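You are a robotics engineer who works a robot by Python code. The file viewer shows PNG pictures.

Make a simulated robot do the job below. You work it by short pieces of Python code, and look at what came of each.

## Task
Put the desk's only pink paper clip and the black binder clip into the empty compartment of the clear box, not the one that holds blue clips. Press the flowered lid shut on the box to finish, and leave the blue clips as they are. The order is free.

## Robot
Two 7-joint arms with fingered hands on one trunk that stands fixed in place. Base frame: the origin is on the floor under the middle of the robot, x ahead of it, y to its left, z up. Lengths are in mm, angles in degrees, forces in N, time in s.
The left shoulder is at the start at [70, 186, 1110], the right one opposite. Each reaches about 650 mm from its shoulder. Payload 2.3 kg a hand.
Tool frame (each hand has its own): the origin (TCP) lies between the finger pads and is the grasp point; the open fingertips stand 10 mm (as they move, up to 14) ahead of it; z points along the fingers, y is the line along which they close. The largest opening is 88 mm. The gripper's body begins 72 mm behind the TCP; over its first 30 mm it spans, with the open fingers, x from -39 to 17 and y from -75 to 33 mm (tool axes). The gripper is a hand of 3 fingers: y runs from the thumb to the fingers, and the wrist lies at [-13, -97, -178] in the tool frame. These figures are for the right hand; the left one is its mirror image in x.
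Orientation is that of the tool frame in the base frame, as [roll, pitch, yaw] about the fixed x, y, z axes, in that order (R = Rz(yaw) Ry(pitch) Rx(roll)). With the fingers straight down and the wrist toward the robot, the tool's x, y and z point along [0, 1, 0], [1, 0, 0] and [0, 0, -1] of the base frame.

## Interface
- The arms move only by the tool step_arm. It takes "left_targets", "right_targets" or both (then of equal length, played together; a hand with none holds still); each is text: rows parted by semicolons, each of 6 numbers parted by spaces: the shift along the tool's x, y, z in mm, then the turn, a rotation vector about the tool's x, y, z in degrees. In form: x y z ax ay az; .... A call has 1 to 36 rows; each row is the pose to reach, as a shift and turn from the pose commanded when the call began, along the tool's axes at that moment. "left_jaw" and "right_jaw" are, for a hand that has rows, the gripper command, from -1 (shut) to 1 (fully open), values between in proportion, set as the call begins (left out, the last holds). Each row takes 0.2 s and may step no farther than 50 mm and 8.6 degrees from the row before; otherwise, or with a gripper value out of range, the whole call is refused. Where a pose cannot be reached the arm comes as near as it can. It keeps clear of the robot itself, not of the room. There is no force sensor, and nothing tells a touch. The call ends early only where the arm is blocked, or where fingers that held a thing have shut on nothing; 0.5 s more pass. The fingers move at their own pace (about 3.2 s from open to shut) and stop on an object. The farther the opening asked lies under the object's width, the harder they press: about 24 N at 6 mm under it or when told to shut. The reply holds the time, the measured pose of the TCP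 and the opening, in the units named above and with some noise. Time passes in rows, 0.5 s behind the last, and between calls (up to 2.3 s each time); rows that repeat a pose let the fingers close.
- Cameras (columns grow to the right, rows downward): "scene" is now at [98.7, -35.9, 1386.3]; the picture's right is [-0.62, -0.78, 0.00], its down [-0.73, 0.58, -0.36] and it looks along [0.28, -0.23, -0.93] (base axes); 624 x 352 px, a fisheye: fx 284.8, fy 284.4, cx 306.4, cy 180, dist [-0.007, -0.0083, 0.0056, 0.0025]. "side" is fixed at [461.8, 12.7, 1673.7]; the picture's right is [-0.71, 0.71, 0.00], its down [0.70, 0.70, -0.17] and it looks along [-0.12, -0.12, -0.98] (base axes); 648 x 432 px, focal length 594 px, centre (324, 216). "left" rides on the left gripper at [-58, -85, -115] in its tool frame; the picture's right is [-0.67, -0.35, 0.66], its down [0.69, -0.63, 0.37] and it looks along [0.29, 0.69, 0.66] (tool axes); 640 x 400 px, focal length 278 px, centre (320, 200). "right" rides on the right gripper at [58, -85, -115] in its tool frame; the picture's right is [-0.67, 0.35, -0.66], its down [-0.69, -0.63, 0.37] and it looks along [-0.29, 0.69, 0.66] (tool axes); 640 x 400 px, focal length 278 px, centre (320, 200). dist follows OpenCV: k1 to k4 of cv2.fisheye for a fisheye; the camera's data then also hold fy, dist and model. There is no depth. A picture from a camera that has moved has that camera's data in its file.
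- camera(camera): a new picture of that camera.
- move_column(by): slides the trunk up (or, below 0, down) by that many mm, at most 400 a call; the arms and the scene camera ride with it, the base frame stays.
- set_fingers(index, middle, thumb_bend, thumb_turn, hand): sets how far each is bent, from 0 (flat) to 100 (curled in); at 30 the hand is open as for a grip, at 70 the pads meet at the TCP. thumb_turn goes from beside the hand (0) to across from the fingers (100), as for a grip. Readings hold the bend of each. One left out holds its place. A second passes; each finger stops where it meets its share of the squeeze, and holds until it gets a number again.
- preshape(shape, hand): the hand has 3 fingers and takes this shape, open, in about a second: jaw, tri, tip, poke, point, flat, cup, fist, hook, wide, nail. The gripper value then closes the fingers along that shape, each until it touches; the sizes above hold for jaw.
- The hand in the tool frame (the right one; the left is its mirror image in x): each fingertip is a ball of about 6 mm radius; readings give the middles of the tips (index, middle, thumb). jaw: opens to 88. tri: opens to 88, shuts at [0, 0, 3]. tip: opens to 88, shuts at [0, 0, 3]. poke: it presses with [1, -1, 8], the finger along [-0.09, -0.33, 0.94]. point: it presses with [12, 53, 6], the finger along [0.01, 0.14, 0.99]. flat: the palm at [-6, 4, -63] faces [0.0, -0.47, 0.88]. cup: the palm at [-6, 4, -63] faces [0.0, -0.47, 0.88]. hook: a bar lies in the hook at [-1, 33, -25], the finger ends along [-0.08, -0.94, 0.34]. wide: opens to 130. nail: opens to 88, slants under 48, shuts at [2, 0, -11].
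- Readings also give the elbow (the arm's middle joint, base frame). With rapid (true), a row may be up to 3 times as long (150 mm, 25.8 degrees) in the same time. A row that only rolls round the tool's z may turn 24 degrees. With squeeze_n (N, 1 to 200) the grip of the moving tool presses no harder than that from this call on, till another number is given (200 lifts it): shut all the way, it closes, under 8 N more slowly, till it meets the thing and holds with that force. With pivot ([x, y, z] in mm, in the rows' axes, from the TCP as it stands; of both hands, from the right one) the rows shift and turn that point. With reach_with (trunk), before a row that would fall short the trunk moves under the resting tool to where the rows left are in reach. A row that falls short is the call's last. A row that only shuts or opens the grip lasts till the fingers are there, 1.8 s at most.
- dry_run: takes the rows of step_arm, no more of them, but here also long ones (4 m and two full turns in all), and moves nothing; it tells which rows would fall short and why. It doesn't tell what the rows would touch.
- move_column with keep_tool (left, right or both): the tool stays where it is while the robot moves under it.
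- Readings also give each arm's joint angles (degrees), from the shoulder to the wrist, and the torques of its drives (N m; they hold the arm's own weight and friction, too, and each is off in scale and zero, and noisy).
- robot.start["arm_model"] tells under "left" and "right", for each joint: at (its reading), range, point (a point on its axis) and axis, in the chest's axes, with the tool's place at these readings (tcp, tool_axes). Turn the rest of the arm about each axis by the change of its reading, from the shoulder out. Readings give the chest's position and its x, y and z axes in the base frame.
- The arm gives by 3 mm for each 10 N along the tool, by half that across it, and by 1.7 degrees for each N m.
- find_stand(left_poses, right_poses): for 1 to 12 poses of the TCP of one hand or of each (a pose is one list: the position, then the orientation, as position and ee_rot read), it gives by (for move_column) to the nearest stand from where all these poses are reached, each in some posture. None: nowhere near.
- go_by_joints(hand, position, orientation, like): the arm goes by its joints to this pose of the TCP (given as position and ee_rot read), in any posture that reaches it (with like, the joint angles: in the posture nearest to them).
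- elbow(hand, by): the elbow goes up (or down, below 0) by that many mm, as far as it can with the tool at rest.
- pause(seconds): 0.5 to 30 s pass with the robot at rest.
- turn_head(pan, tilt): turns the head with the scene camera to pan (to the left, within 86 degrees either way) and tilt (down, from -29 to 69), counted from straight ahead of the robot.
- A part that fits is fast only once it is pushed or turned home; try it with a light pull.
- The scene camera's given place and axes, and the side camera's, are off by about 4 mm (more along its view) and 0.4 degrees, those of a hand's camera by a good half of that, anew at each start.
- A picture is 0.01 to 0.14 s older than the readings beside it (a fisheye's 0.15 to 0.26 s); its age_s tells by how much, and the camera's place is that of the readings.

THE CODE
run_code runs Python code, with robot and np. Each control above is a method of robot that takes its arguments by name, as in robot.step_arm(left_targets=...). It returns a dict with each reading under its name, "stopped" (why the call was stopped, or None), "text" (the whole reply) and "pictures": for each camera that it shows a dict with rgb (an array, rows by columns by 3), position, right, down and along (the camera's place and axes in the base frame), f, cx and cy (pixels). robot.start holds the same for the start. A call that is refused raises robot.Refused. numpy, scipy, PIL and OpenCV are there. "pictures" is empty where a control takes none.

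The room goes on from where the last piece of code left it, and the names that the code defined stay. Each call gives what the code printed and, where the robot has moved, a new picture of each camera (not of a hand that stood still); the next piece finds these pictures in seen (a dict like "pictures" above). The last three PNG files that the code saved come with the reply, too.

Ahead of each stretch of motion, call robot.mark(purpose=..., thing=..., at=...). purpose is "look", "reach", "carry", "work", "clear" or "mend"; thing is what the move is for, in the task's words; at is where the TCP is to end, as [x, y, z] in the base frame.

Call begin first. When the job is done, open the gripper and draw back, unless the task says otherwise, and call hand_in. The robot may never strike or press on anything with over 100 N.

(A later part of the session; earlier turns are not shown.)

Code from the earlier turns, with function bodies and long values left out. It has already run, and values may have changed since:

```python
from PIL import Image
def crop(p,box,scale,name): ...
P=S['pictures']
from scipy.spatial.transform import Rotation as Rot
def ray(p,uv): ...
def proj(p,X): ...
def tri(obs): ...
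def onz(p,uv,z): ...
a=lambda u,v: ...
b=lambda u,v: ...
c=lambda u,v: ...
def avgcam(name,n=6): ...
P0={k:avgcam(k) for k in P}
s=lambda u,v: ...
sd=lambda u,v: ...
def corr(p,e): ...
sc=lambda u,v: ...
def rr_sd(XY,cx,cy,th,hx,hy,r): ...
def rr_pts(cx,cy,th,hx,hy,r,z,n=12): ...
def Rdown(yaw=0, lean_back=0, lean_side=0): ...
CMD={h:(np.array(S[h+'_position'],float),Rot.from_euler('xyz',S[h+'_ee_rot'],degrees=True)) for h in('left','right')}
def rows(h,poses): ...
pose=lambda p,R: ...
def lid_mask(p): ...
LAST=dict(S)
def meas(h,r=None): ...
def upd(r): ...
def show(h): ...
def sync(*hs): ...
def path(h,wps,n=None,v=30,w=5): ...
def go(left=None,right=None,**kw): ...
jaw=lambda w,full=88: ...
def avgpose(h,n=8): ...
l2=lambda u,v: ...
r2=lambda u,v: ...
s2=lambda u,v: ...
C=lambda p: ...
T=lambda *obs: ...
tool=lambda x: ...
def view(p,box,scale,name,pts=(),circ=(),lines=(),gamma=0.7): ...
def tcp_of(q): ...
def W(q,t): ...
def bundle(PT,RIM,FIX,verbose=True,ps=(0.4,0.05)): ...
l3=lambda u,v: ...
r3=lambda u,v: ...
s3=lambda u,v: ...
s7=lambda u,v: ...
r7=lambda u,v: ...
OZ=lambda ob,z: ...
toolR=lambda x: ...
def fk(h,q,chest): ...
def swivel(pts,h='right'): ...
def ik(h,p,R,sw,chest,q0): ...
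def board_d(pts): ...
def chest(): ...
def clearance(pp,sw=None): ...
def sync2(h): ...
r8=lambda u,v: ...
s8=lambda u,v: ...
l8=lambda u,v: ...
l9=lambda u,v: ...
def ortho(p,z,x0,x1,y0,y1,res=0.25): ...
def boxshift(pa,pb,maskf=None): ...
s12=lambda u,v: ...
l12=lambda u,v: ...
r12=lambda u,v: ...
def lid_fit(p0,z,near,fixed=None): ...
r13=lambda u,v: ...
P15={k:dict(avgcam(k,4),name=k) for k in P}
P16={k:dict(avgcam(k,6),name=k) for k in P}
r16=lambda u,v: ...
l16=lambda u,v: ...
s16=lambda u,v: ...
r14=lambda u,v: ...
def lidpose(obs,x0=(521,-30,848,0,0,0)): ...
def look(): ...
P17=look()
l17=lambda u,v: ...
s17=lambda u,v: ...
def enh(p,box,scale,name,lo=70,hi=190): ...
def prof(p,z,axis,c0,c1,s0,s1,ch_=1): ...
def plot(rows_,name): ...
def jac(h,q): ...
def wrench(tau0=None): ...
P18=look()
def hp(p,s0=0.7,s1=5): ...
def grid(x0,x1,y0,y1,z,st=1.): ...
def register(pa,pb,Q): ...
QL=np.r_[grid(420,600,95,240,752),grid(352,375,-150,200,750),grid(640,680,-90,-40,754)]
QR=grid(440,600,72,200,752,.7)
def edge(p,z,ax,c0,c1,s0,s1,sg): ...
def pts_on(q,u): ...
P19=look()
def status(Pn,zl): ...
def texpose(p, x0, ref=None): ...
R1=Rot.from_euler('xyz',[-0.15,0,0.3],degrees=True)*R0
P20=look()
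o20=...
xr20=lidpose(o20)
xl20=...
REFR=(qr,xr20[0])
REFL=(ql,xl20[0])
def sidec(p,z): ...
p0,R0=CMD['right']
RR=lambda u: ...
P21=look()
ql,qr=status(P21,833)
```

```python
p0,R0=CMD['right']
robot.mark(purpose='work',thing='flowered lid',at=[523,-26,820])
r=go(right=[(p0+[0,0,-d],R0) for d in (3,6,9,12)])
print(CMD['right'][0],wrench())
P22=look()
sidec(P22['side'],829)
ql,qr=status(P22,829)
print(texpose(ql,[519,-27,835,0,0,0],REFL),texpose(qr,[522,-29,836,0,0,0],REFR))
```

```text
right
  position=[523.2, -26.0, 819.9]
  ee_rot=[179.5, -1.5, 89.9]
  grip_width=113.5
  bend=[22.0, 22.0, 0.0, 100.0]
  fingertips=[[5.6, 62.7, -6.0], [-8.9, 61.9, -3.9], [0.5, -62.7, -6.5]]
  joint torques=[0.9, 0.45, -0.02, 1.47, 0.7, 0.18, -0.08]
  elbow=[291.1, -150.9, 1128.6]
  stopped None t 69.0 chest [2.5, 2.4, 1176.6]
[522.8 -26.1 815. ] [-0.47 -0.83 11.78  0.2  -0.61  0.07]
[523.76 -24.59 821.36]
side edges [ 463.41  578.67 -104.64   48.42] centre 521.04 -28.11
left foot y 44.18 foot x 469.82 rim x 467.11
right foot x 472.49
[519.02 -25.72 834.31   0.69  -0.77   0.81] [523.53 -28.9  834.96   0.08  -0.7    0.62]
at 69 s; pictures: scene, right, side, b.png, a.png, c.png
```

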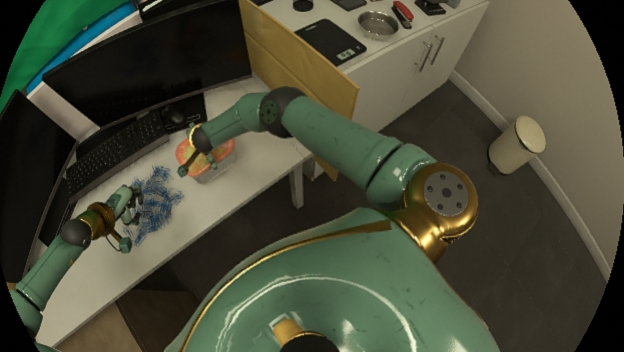

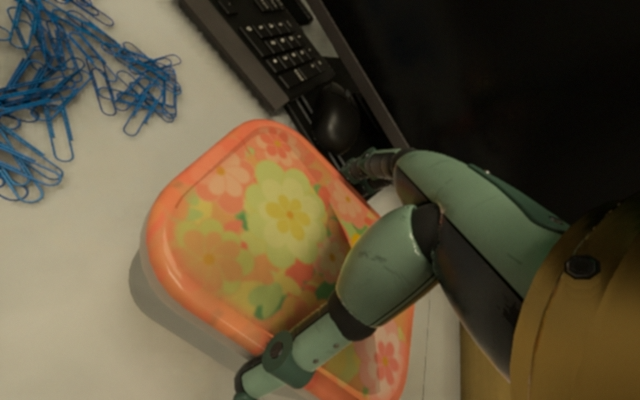

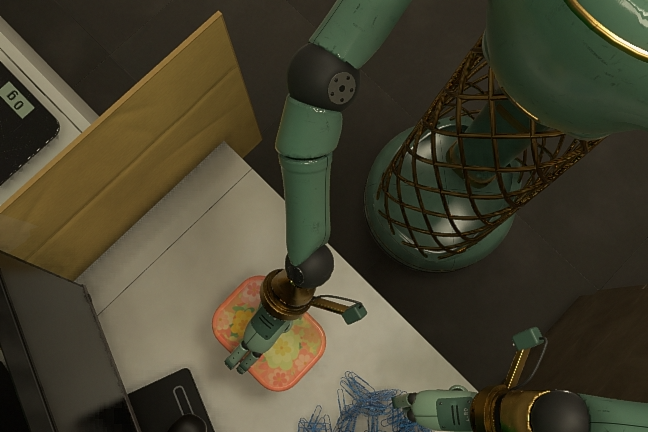

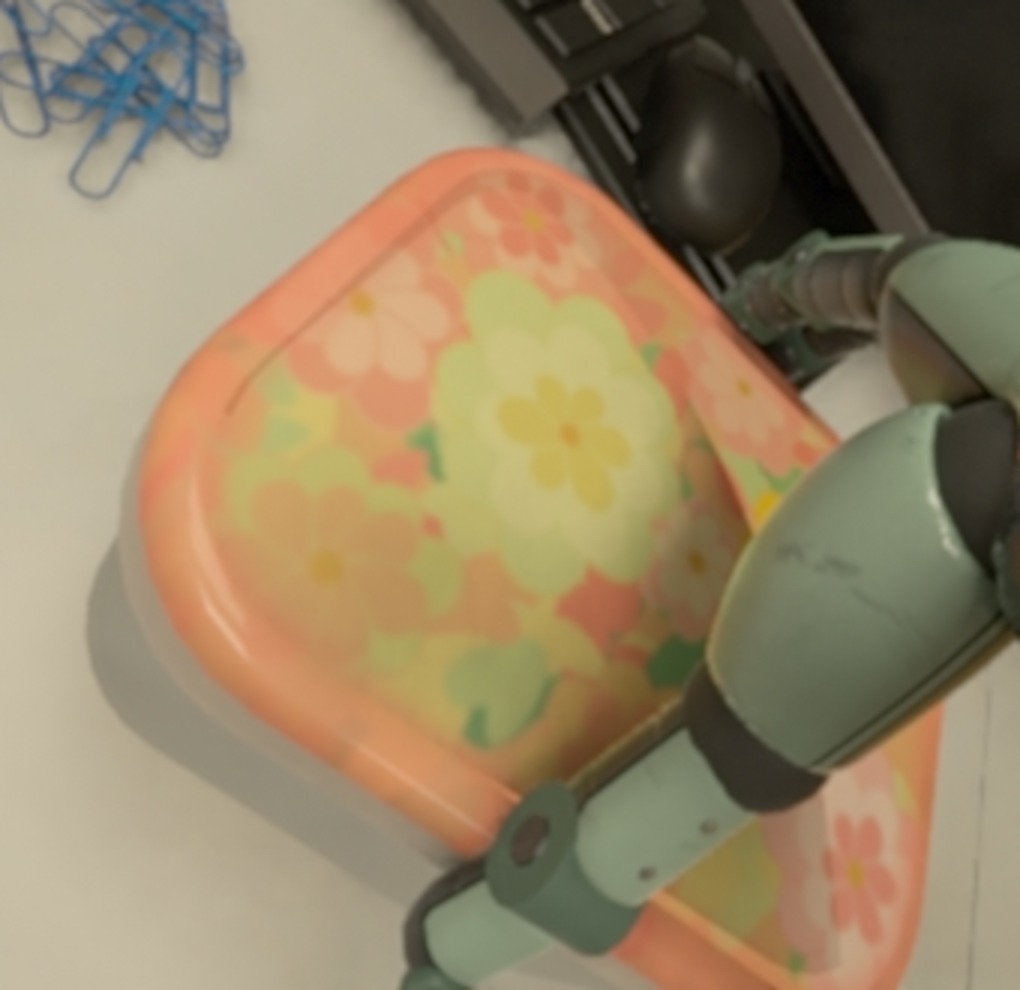

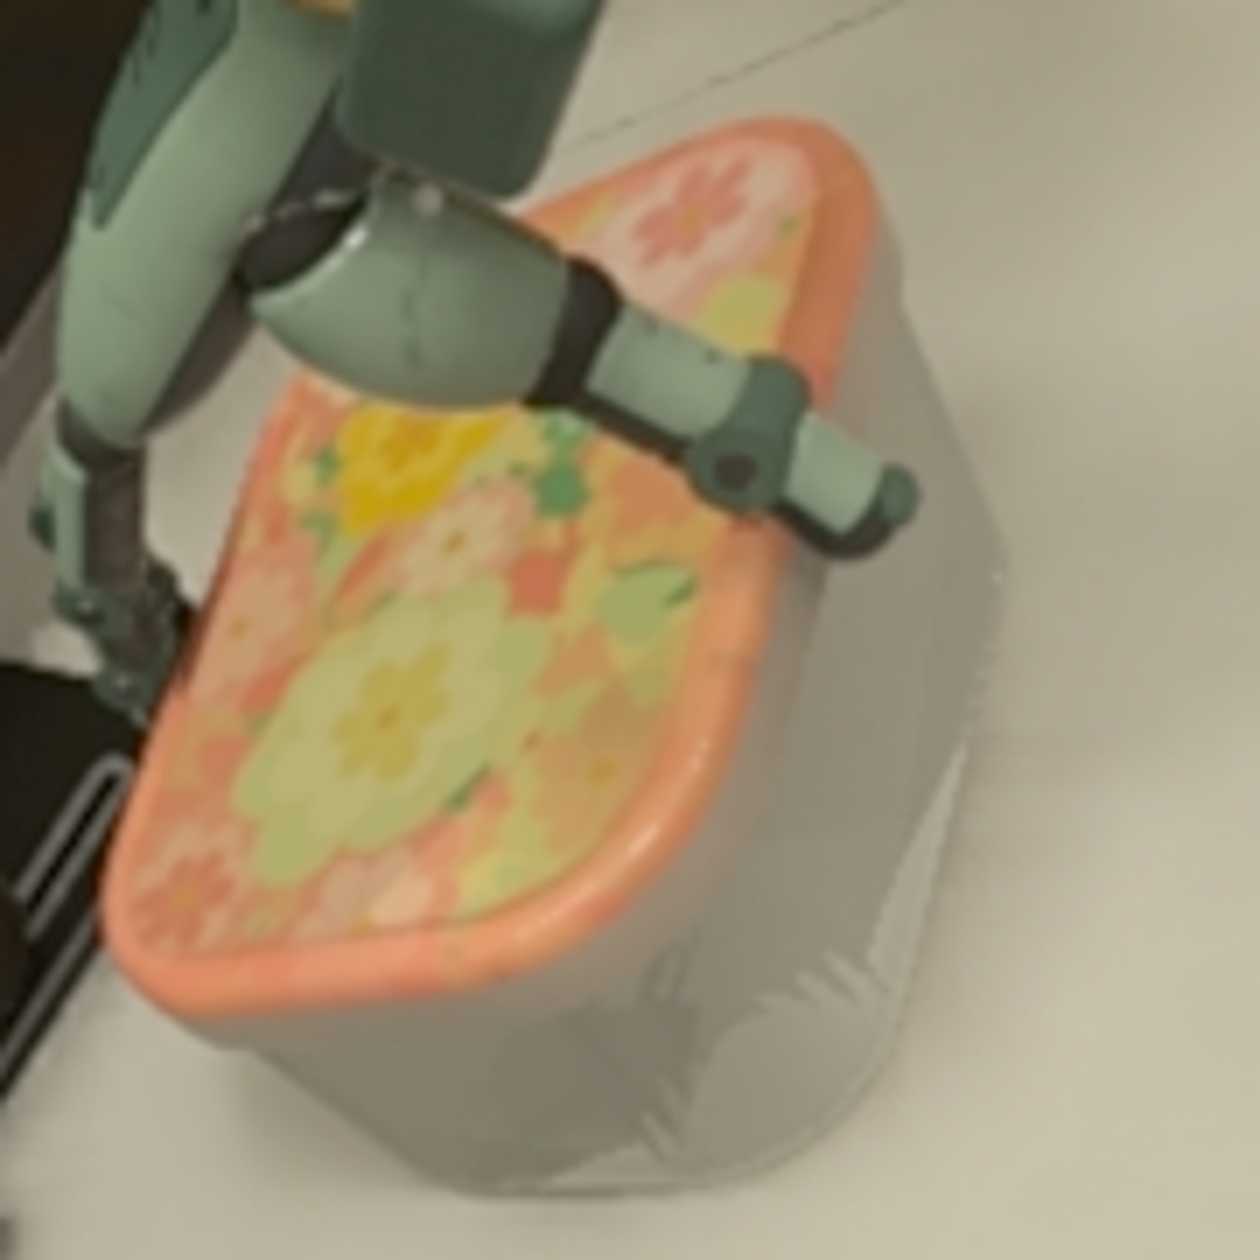

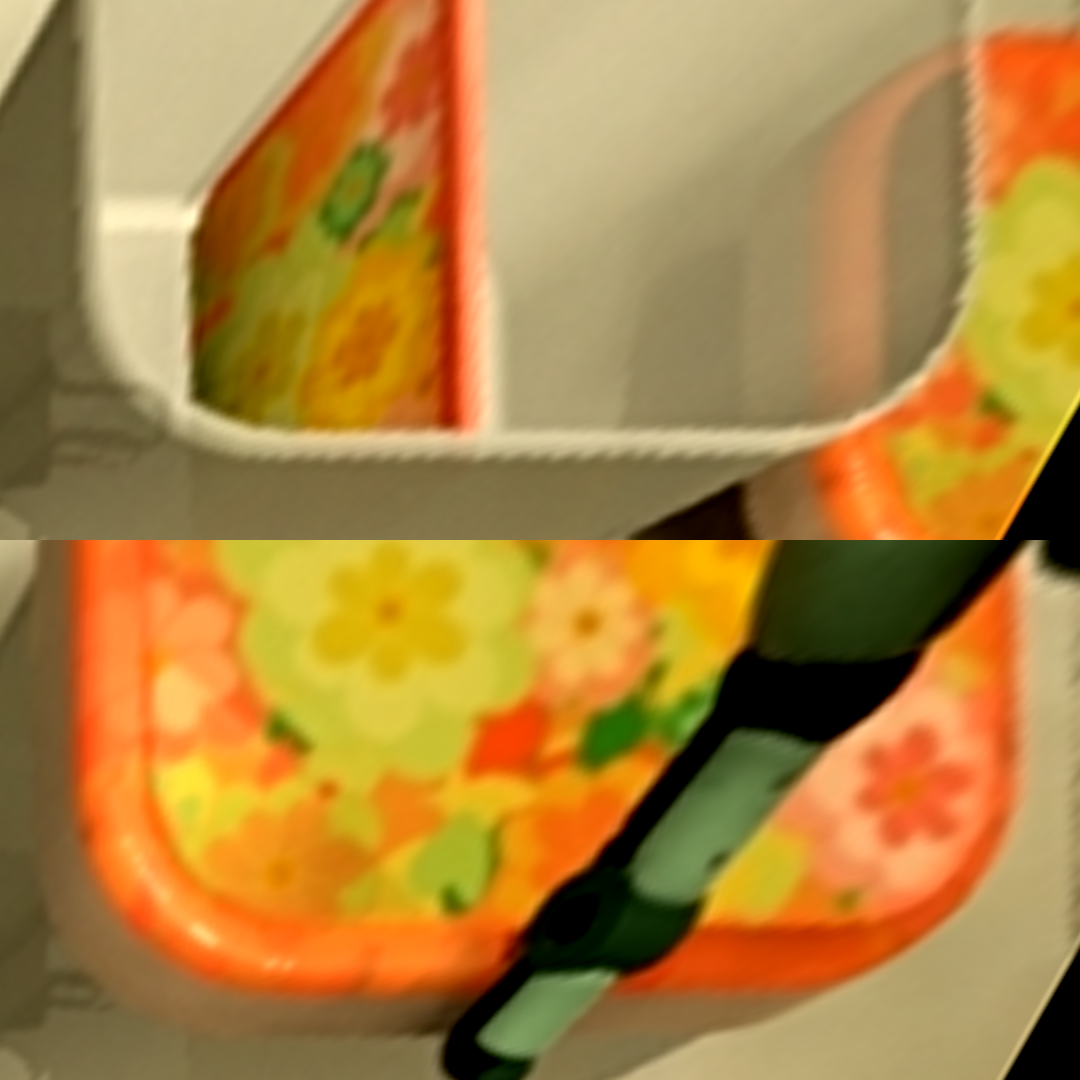

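```python
p0,R0=CMD['right']; R1=Rot.from_euler('y',0.5,degrees=True)*R0
r=go(right=[(p0+[0,0,-d],R1) for d in (3,6,9,11)])
print(CMD['right'][0],wrench())
P23=look()
sidec(P23['side'],828)
ql,qr=status(P23,828)
print(texpose(ql,[519,-27,834,0,0,0],REFL),texpose(qr,[522,-29,835,0,0,0],REFR))
```

```text
right
  position=[521.7, -26.2, 815.9]
  ee_rot=[179.7, -1.3, 89.9]
  grip_width=114.6
  bend=[20.0, 21.0, 0.0, 100.0]
  fingertips=[[4.6, 64.7, -7.2], [-8.4, 63.1, -5.9], [-0.1, -61.9, -6.5]]
  joint torques=[-6.02, 0.29, -1.37, 3.03, 1.0, 0.54, -0.21]
  elbow=[286.8, -145.1, 1118.2]
  stopped None t 70.1 chest [-3.9, 2.1, 1176.0]
[522.8 -26.1 804. ] [-14.39  -8.05  35.58   1.18  -1.68   0.43]
[519.98 -26.46 817.55]
side edges [ 463.44  578.56 -104.82   48.09] centre 521.0 -28.364999999999995
left foot y 43.64 foot x 470.59 rim x 466.99
right foot x 472.42
[519.42 -25.94 833.31   0.84  -0.76   1.1 ] [522.98 -28.99 834.36  -0.01  -0.52   0.46]
at 70 s; pictures: scene, right, left, side, b.png, a.png, c.png
```

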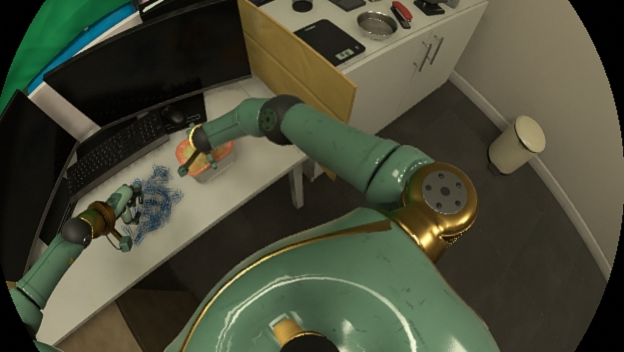

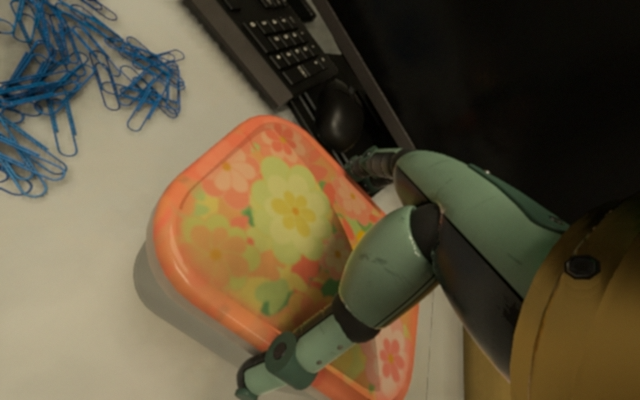

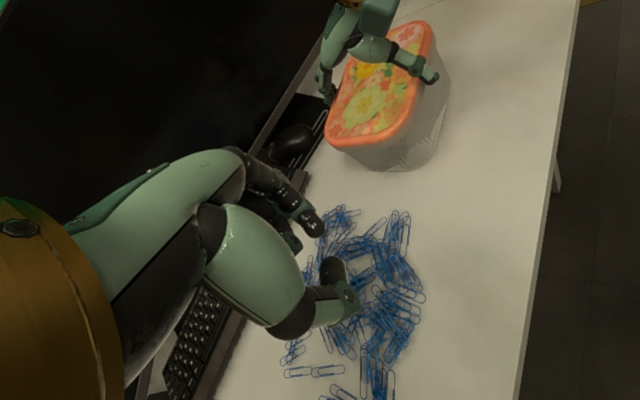

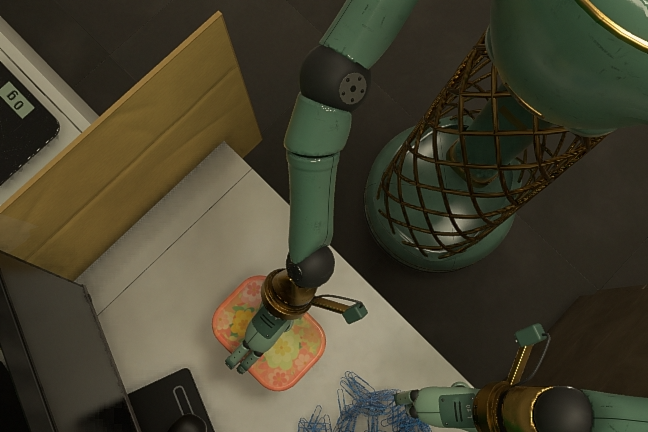

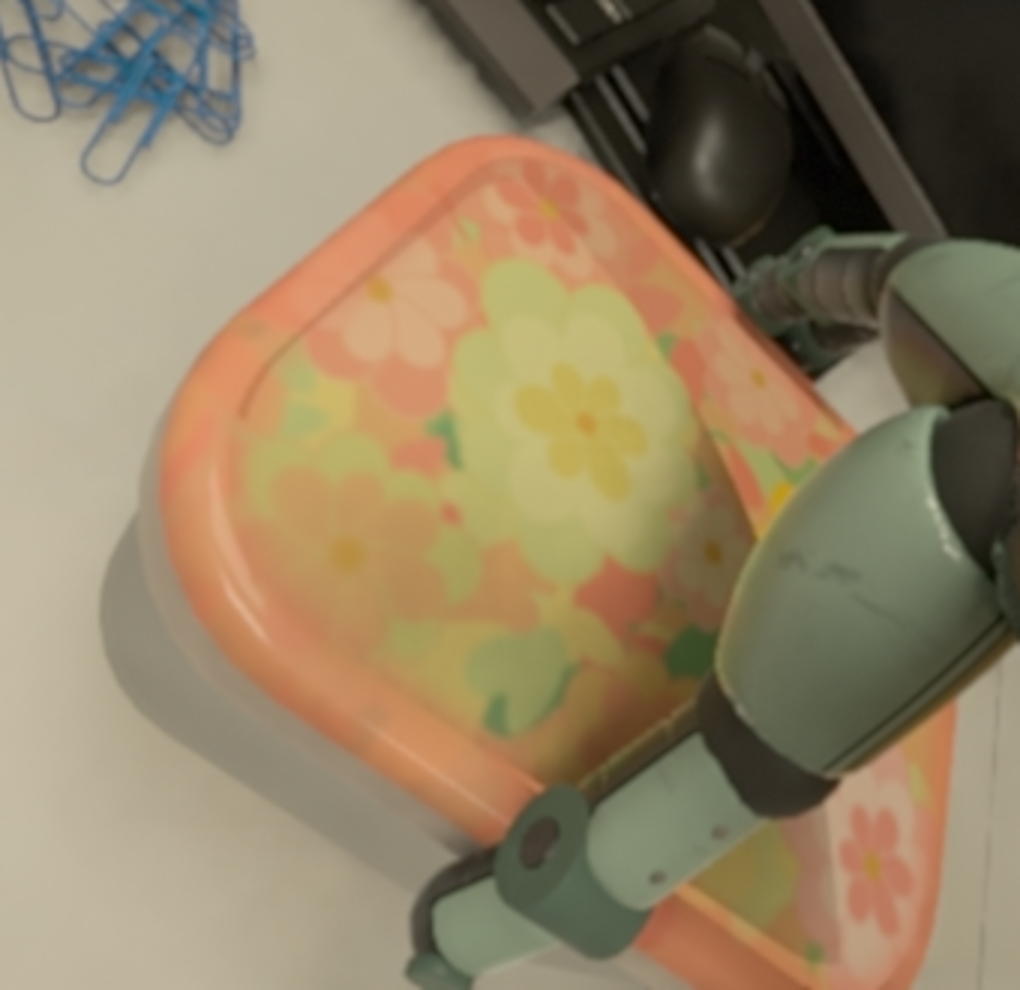

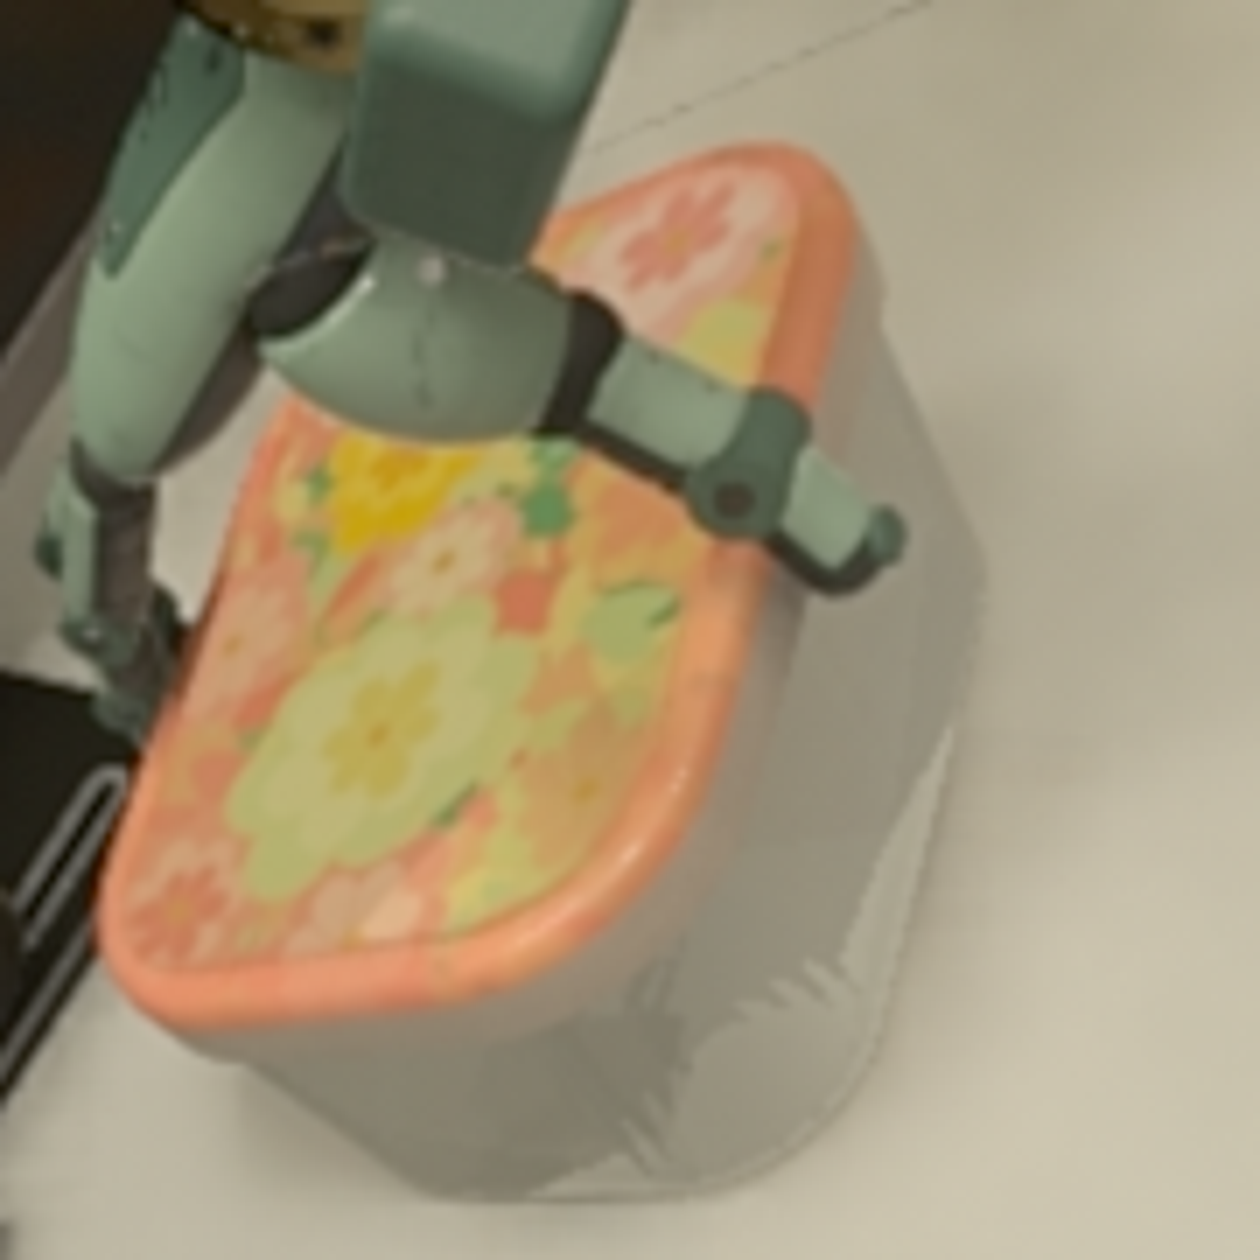

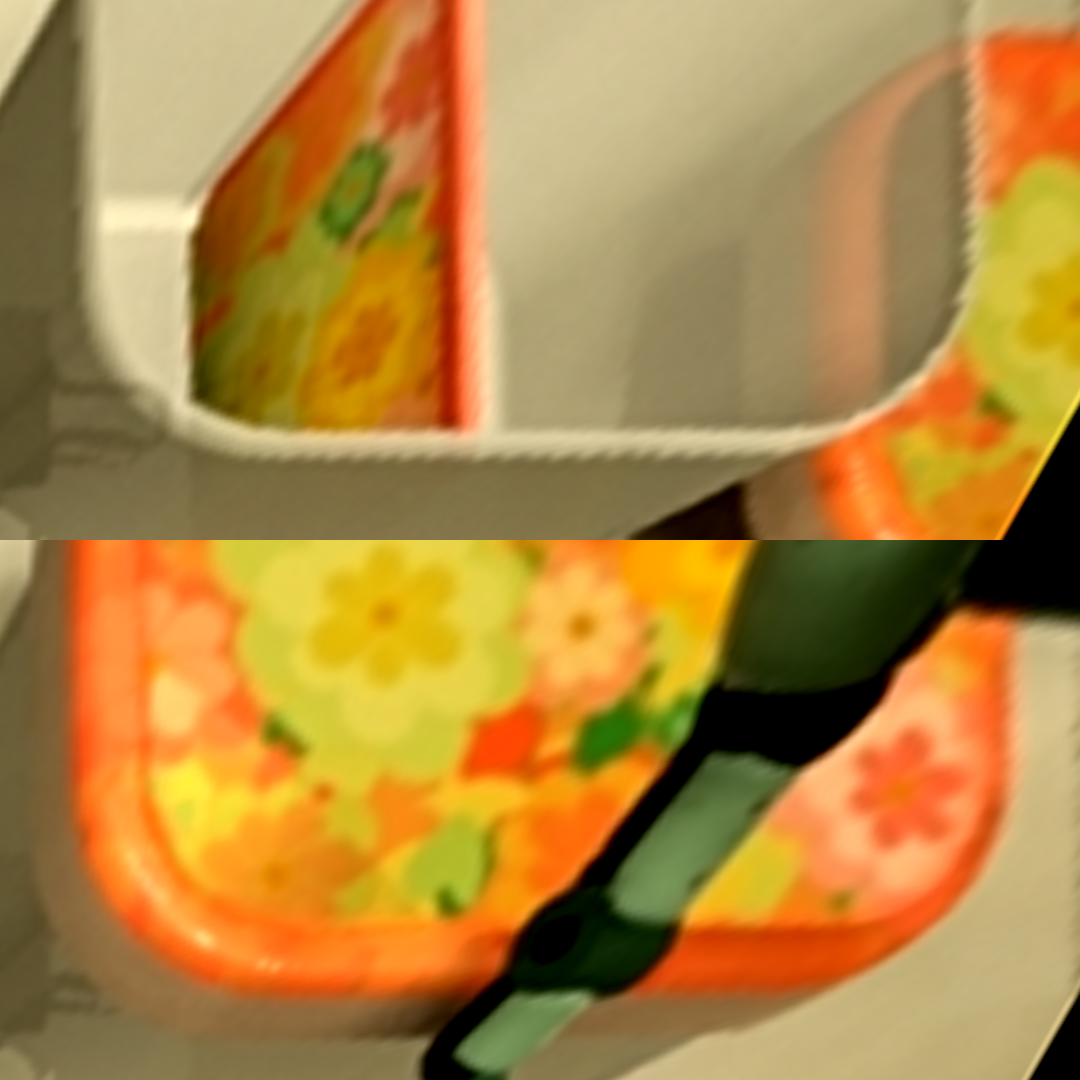

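```python
p0,R0=CMD['right']
robot.mark(purpose='work',thing='flowered lid (light pull to check that it holds)',at=[522,-26,825])
r=go(right=[(p0+d,R0) for d in np.array([(-0.3,0,7),(-0.7,0,14),(-1,0,18),(-1,0,21)])])
print(CMD['right'][0],wrench())
P24=look()
sidec(P24['side'],833)
ql,qr=status(P24,833)
print(texpose(ql,[519,-27,839,0,0,0],REFL),texpose(qr,[522,-29,840,0,0,0],REFR))
```

```text
right
  position=[523.2, -25.4, 824.5]
  ee_rot=[-179.6, -1.3, 89.9]
  grip_width=113.9
  bend=[21.0, 22.0, 0.0, 100.0]
  fingertips=[[5.7, 62.4, -5.3], [-9.5, 63.3, -5.5], [-0.1, -61.9, -6.5]]
  joint torques=[6.54, 0.53, 1.63, -1.55, -0.02, -0.14, 0.02]
  elbow=[293.8, -152.8, 1132.8]
  stopped None t 71.3 chest [7.6, 3.1, 1175.9]
[521.8 -26.1 825. ] [-8.79 -3.63  3.54  0.54 -1.41  0.14]
[522.74 -26.46 825.39]
side edges [ 464.8   579.36 -104.85   48.41] centre 522.08 -28.22
left foot y 41.81 foot x 473.84 rim x 462.46
right foot x 473.41
[519.73 -24.94 838.28  -2.45  -0.11   1.27] [524.11 -28.26 839.1   -3.43  -0.29   0.74]
at 71 s; pictures: scene, right, left, side, b.png, a.png, c.png
```

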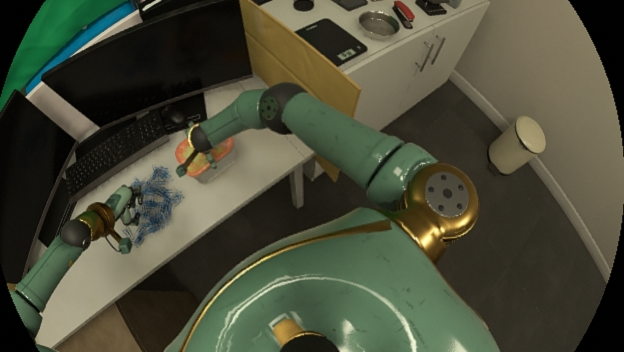

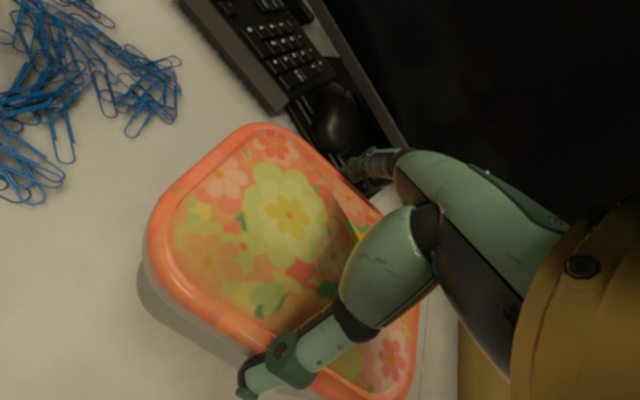

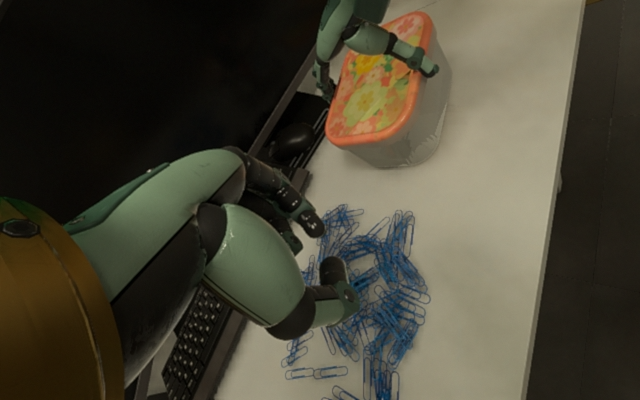

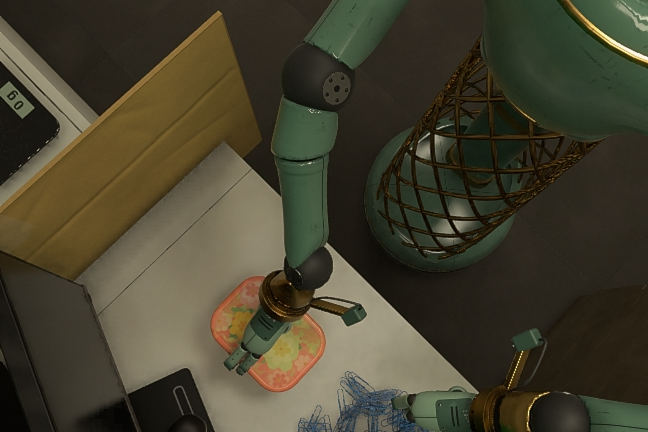

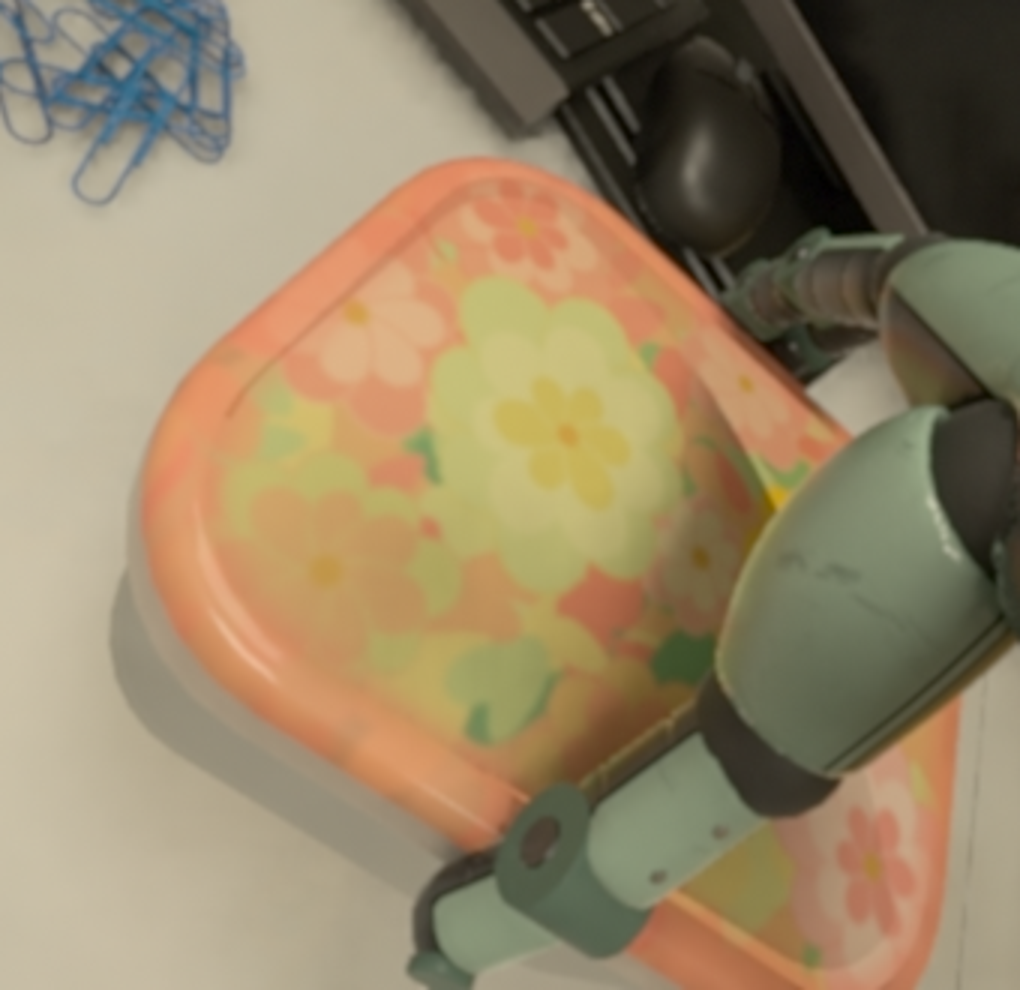

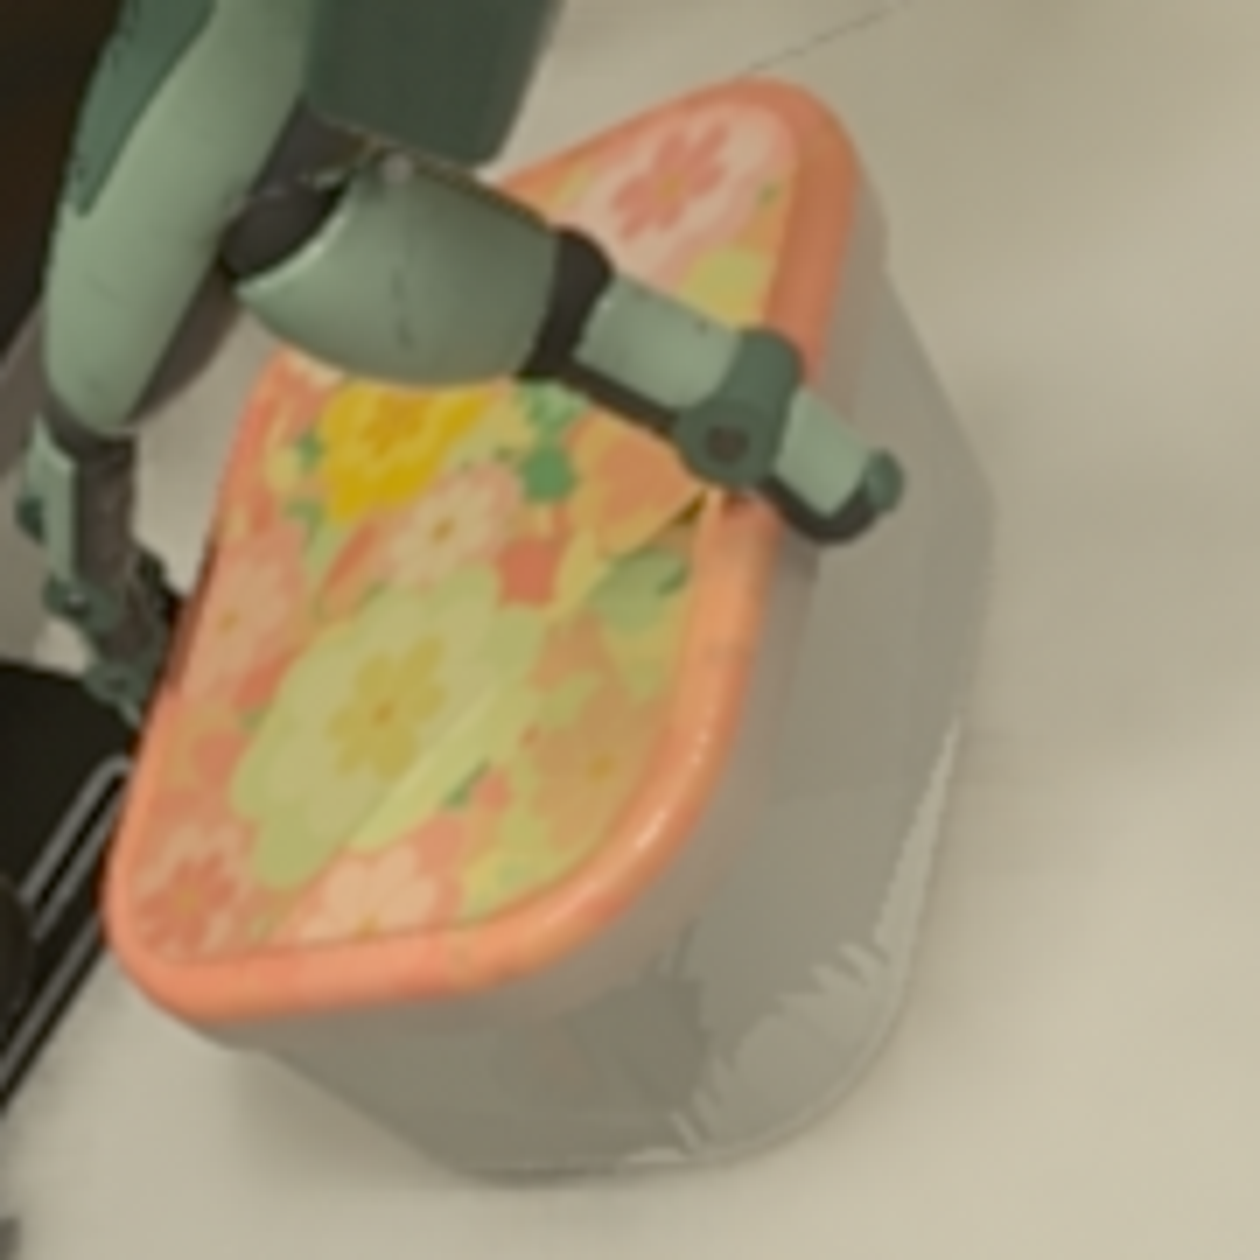

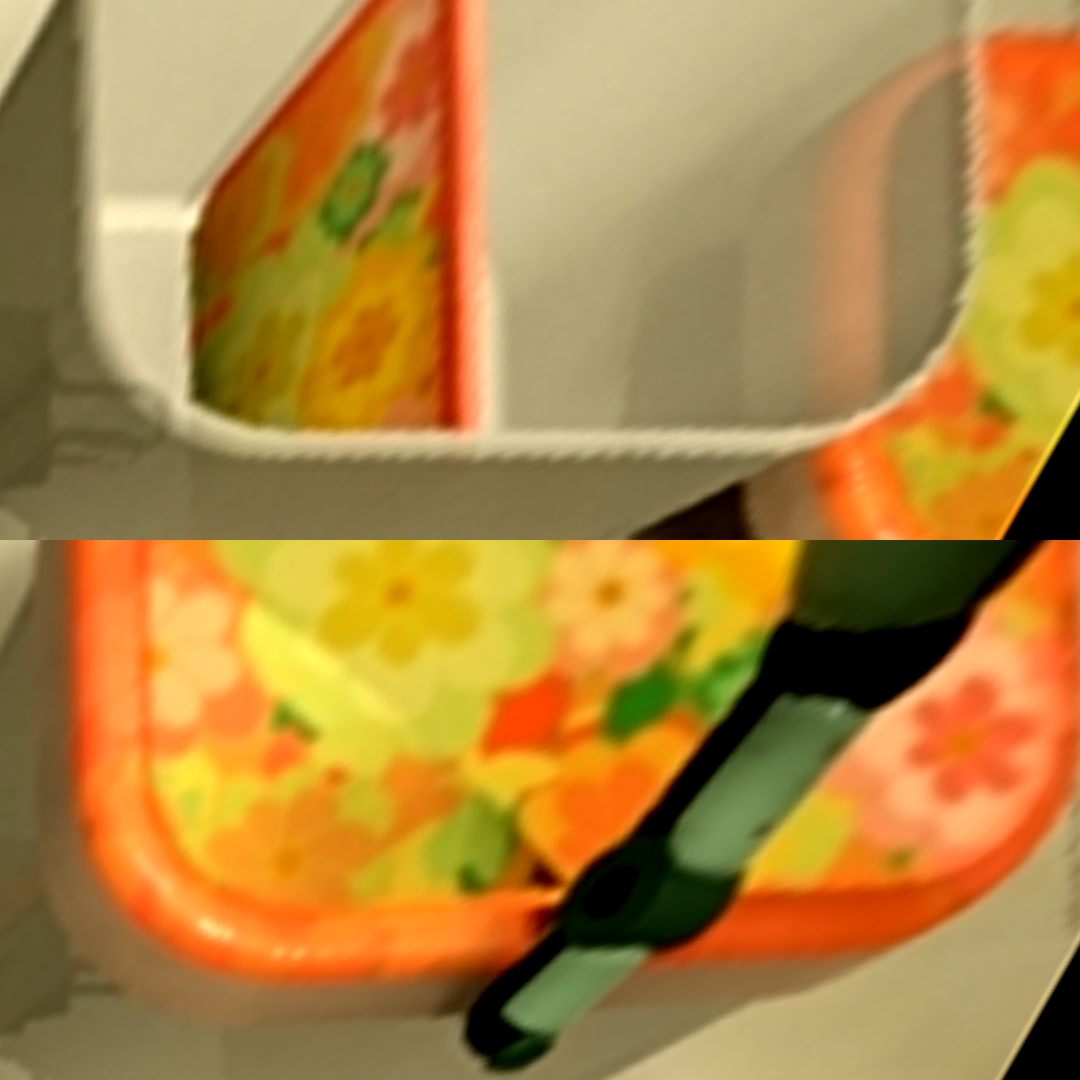

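```python
def in_lid(q,x,x0):
    # the camera as seen from the lid, put back at the lid's seated pose x0
    Rm=Rot.from_euler('xyz',x0[3:],degrees=True)*Rot.from_euler('xyz',x[3:],degrees=True).inv(); w=dict(q)
    w['position']=Rm.apply(q['position']-x[:3])+x0[:3]
    for k in('right','down','along'): w[k]=Rm.apply(q[k])
    return w
ims=[]
for cam,ref,Q_,REF,g in(('left',P15['left'],QL,REFL,[519,-26,835,0,0,0]),('right',P16['right'],QR,REFR,[523,-29,836,0,0,0])):
    qs=[register(ref,Pn[cam],Q_)[0] for Pn in(P22,P23,P24)]; xs=[texpose(q,g,REF) for q in qs]
    ws=[in_lid(q,x,xs[1]) for q,x in zip(qs,xs)]
    for w in ws:
        if cam=='right': print(cam,[float(edge(w,752,'y',10,50,xx-1,xx+1,1)) for xx in(476,480,485)],edge(w,752,'x',460,480,-20,5,-1))
        else: print(cam,edge(w,752,'y',30,50,535,550,1),edge(w,752,'x',460,480,-70,-55,-1))
    ims.append(np.hstack([ortho(w,752,455,575,-110,60,1/2.5) for w in ws]))
Image.fromarray(np.clip((np.vstack(ims)-50)*2,0,255).astype(np.uint8)).save('a.png')
```

```text
left 44.24 469.91
left 43.39 470.59
left 45.98 471.36
right [25.73, 31.13, 35.6] 471.69
right [24.66, 30.46, 35.35] 472.42
right [25.69, 31.3, 35.99] 472.14
at 71 s; pictures: a.png
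```

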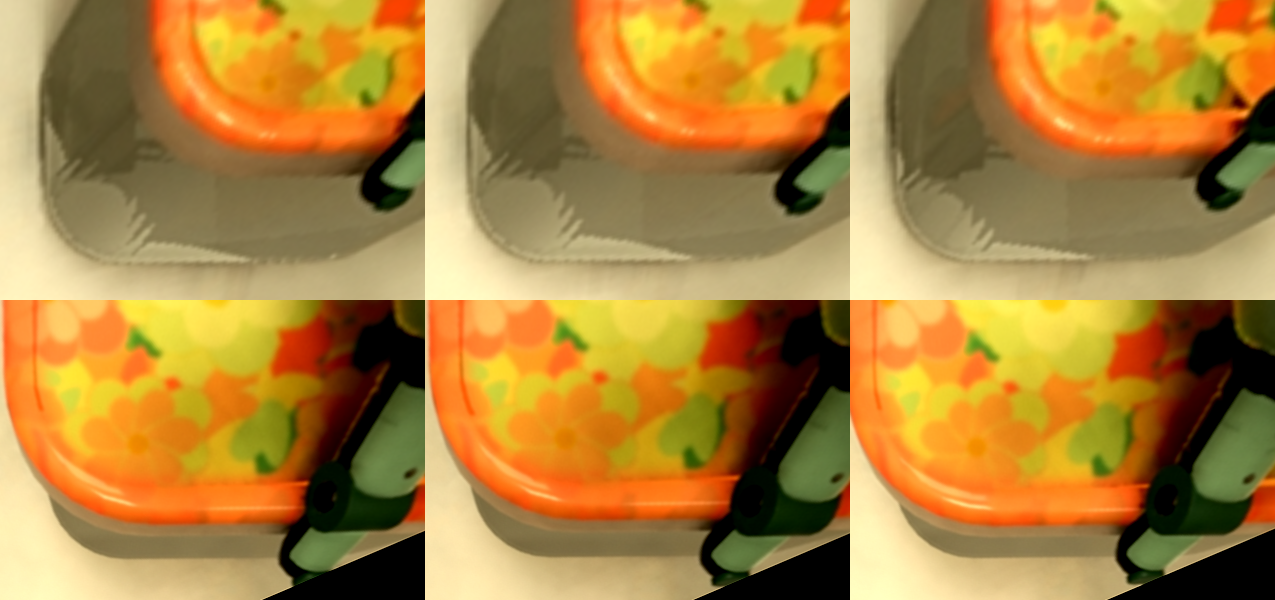

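```python
p0,R0=CMD['right']
robot.mark(purpose='carry',thing='clear box with its flowered lid',at=[522,-29,818])
r=go(right=[(p0+d,R0) for d in np.array([(0,-0.7,-2.5),(0,-2,-5),(0,-3,-7.5)])])
robot.mark(purpose='clear',thing='flowered lid',at=[430,-130,960])
r=go(right=[CMD['right']],right_jaw=1)
p0,R0=CMD['right']
pp=path('right',[(p0+[0,0,45],Rdown(0)),([490,-65,915],Rdown(0)),([430,-130,960],Rdown(0))],n=10)
if LAST['right_grip_width']>124 and clearance(pp)>70: r=go(right=pp)
P25={k:dict(avgcam(k,5),name=k) for k in P}
sidec(P25['side'],828)
ql=register(P15['left'],P25['left'],QL)[0]; print(texpose(ql,[519,-27,834,0,0,0],REFL))
view(C(P25['left']),(310,0,490,180),6,'a.png')
view(C(P25['right']),(60,60,320,300),4,'b.png')
print('pile shift',register(P0['side'],P25['side'],grid(470,590,75,110,752))[1])
```

```text
right
  position=[523.5, -28.1, 820.6]
  ee_rot=[-179.8, -1.4, 90.0]
  grip_width=114.0
  bend=[21.0, 22.0, 0.0, 100.0]
  fingertips=[[5.7, 62.4, -5.3], [-9.2, 61.9, -4.3], [-0.1, -61.9, -6.5]]
  joint torques=[4.67, 1.0, 0.72, -0.78, 0.23, 0.12, -0.04]
  elbow=[294.4, -155.5, 1130.0]
  stopped None t 72.1 chest [5.0, 2.4, 1176.3]
right
  position=[523.8, -28.6, 816.3]
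  ee_rot=[-179.6, -1.3, 90.0]
  grip_width=129.7
  bend=[13.0, 15.0, 0.0, 100.0]
  fingertips=[[4.9, 70.0, -12.2], [-9.2, 70.8, -10.7], [0.4, -70.8, -14.1]]
  joint torques=[6.47, 0.48, 1.2, -1.03, -0.06, -0.08, 0.05]
  elbow=[291.7, -156.6, 1127.2]
  stopped None t 73.5 chest [7.0, 2.9, 1177.2]
swivel 46 clear [170, 174, 178, 181, 181, 181, 179, 176, 172, 169]
right
  position=[428.3, -130.1, 959.6]
  ee_rot=[179.7, -0.1, 90.1]
  grip_width=129.8
  bend=[13.0, 15.0, 0.0, 100.0]
  fingertips=[[6.0, 70.2, -12.8], [-9.2, 70.8, -10.7], [0.2, -71.2, -13.1]]
  joint torques=[4.53, -0.27, 2.11, -0.97, -0.08, 0.0, 0.01]
  elbow=[253.0, -287.9, 1277.3]
  stopped None t 76.5 chest [6.7, 0.3, 1175.7]
side edges [ 464.43  579.48 -108.04   45.27] centre 521.955 -31.385
[520.09 -29.03 833.81   0.68  -0.63   1.07]
pile shift [ 0.12  0.08 -1.06]
at 77 s; pictures: scene, right, side, a.png, b.png
```

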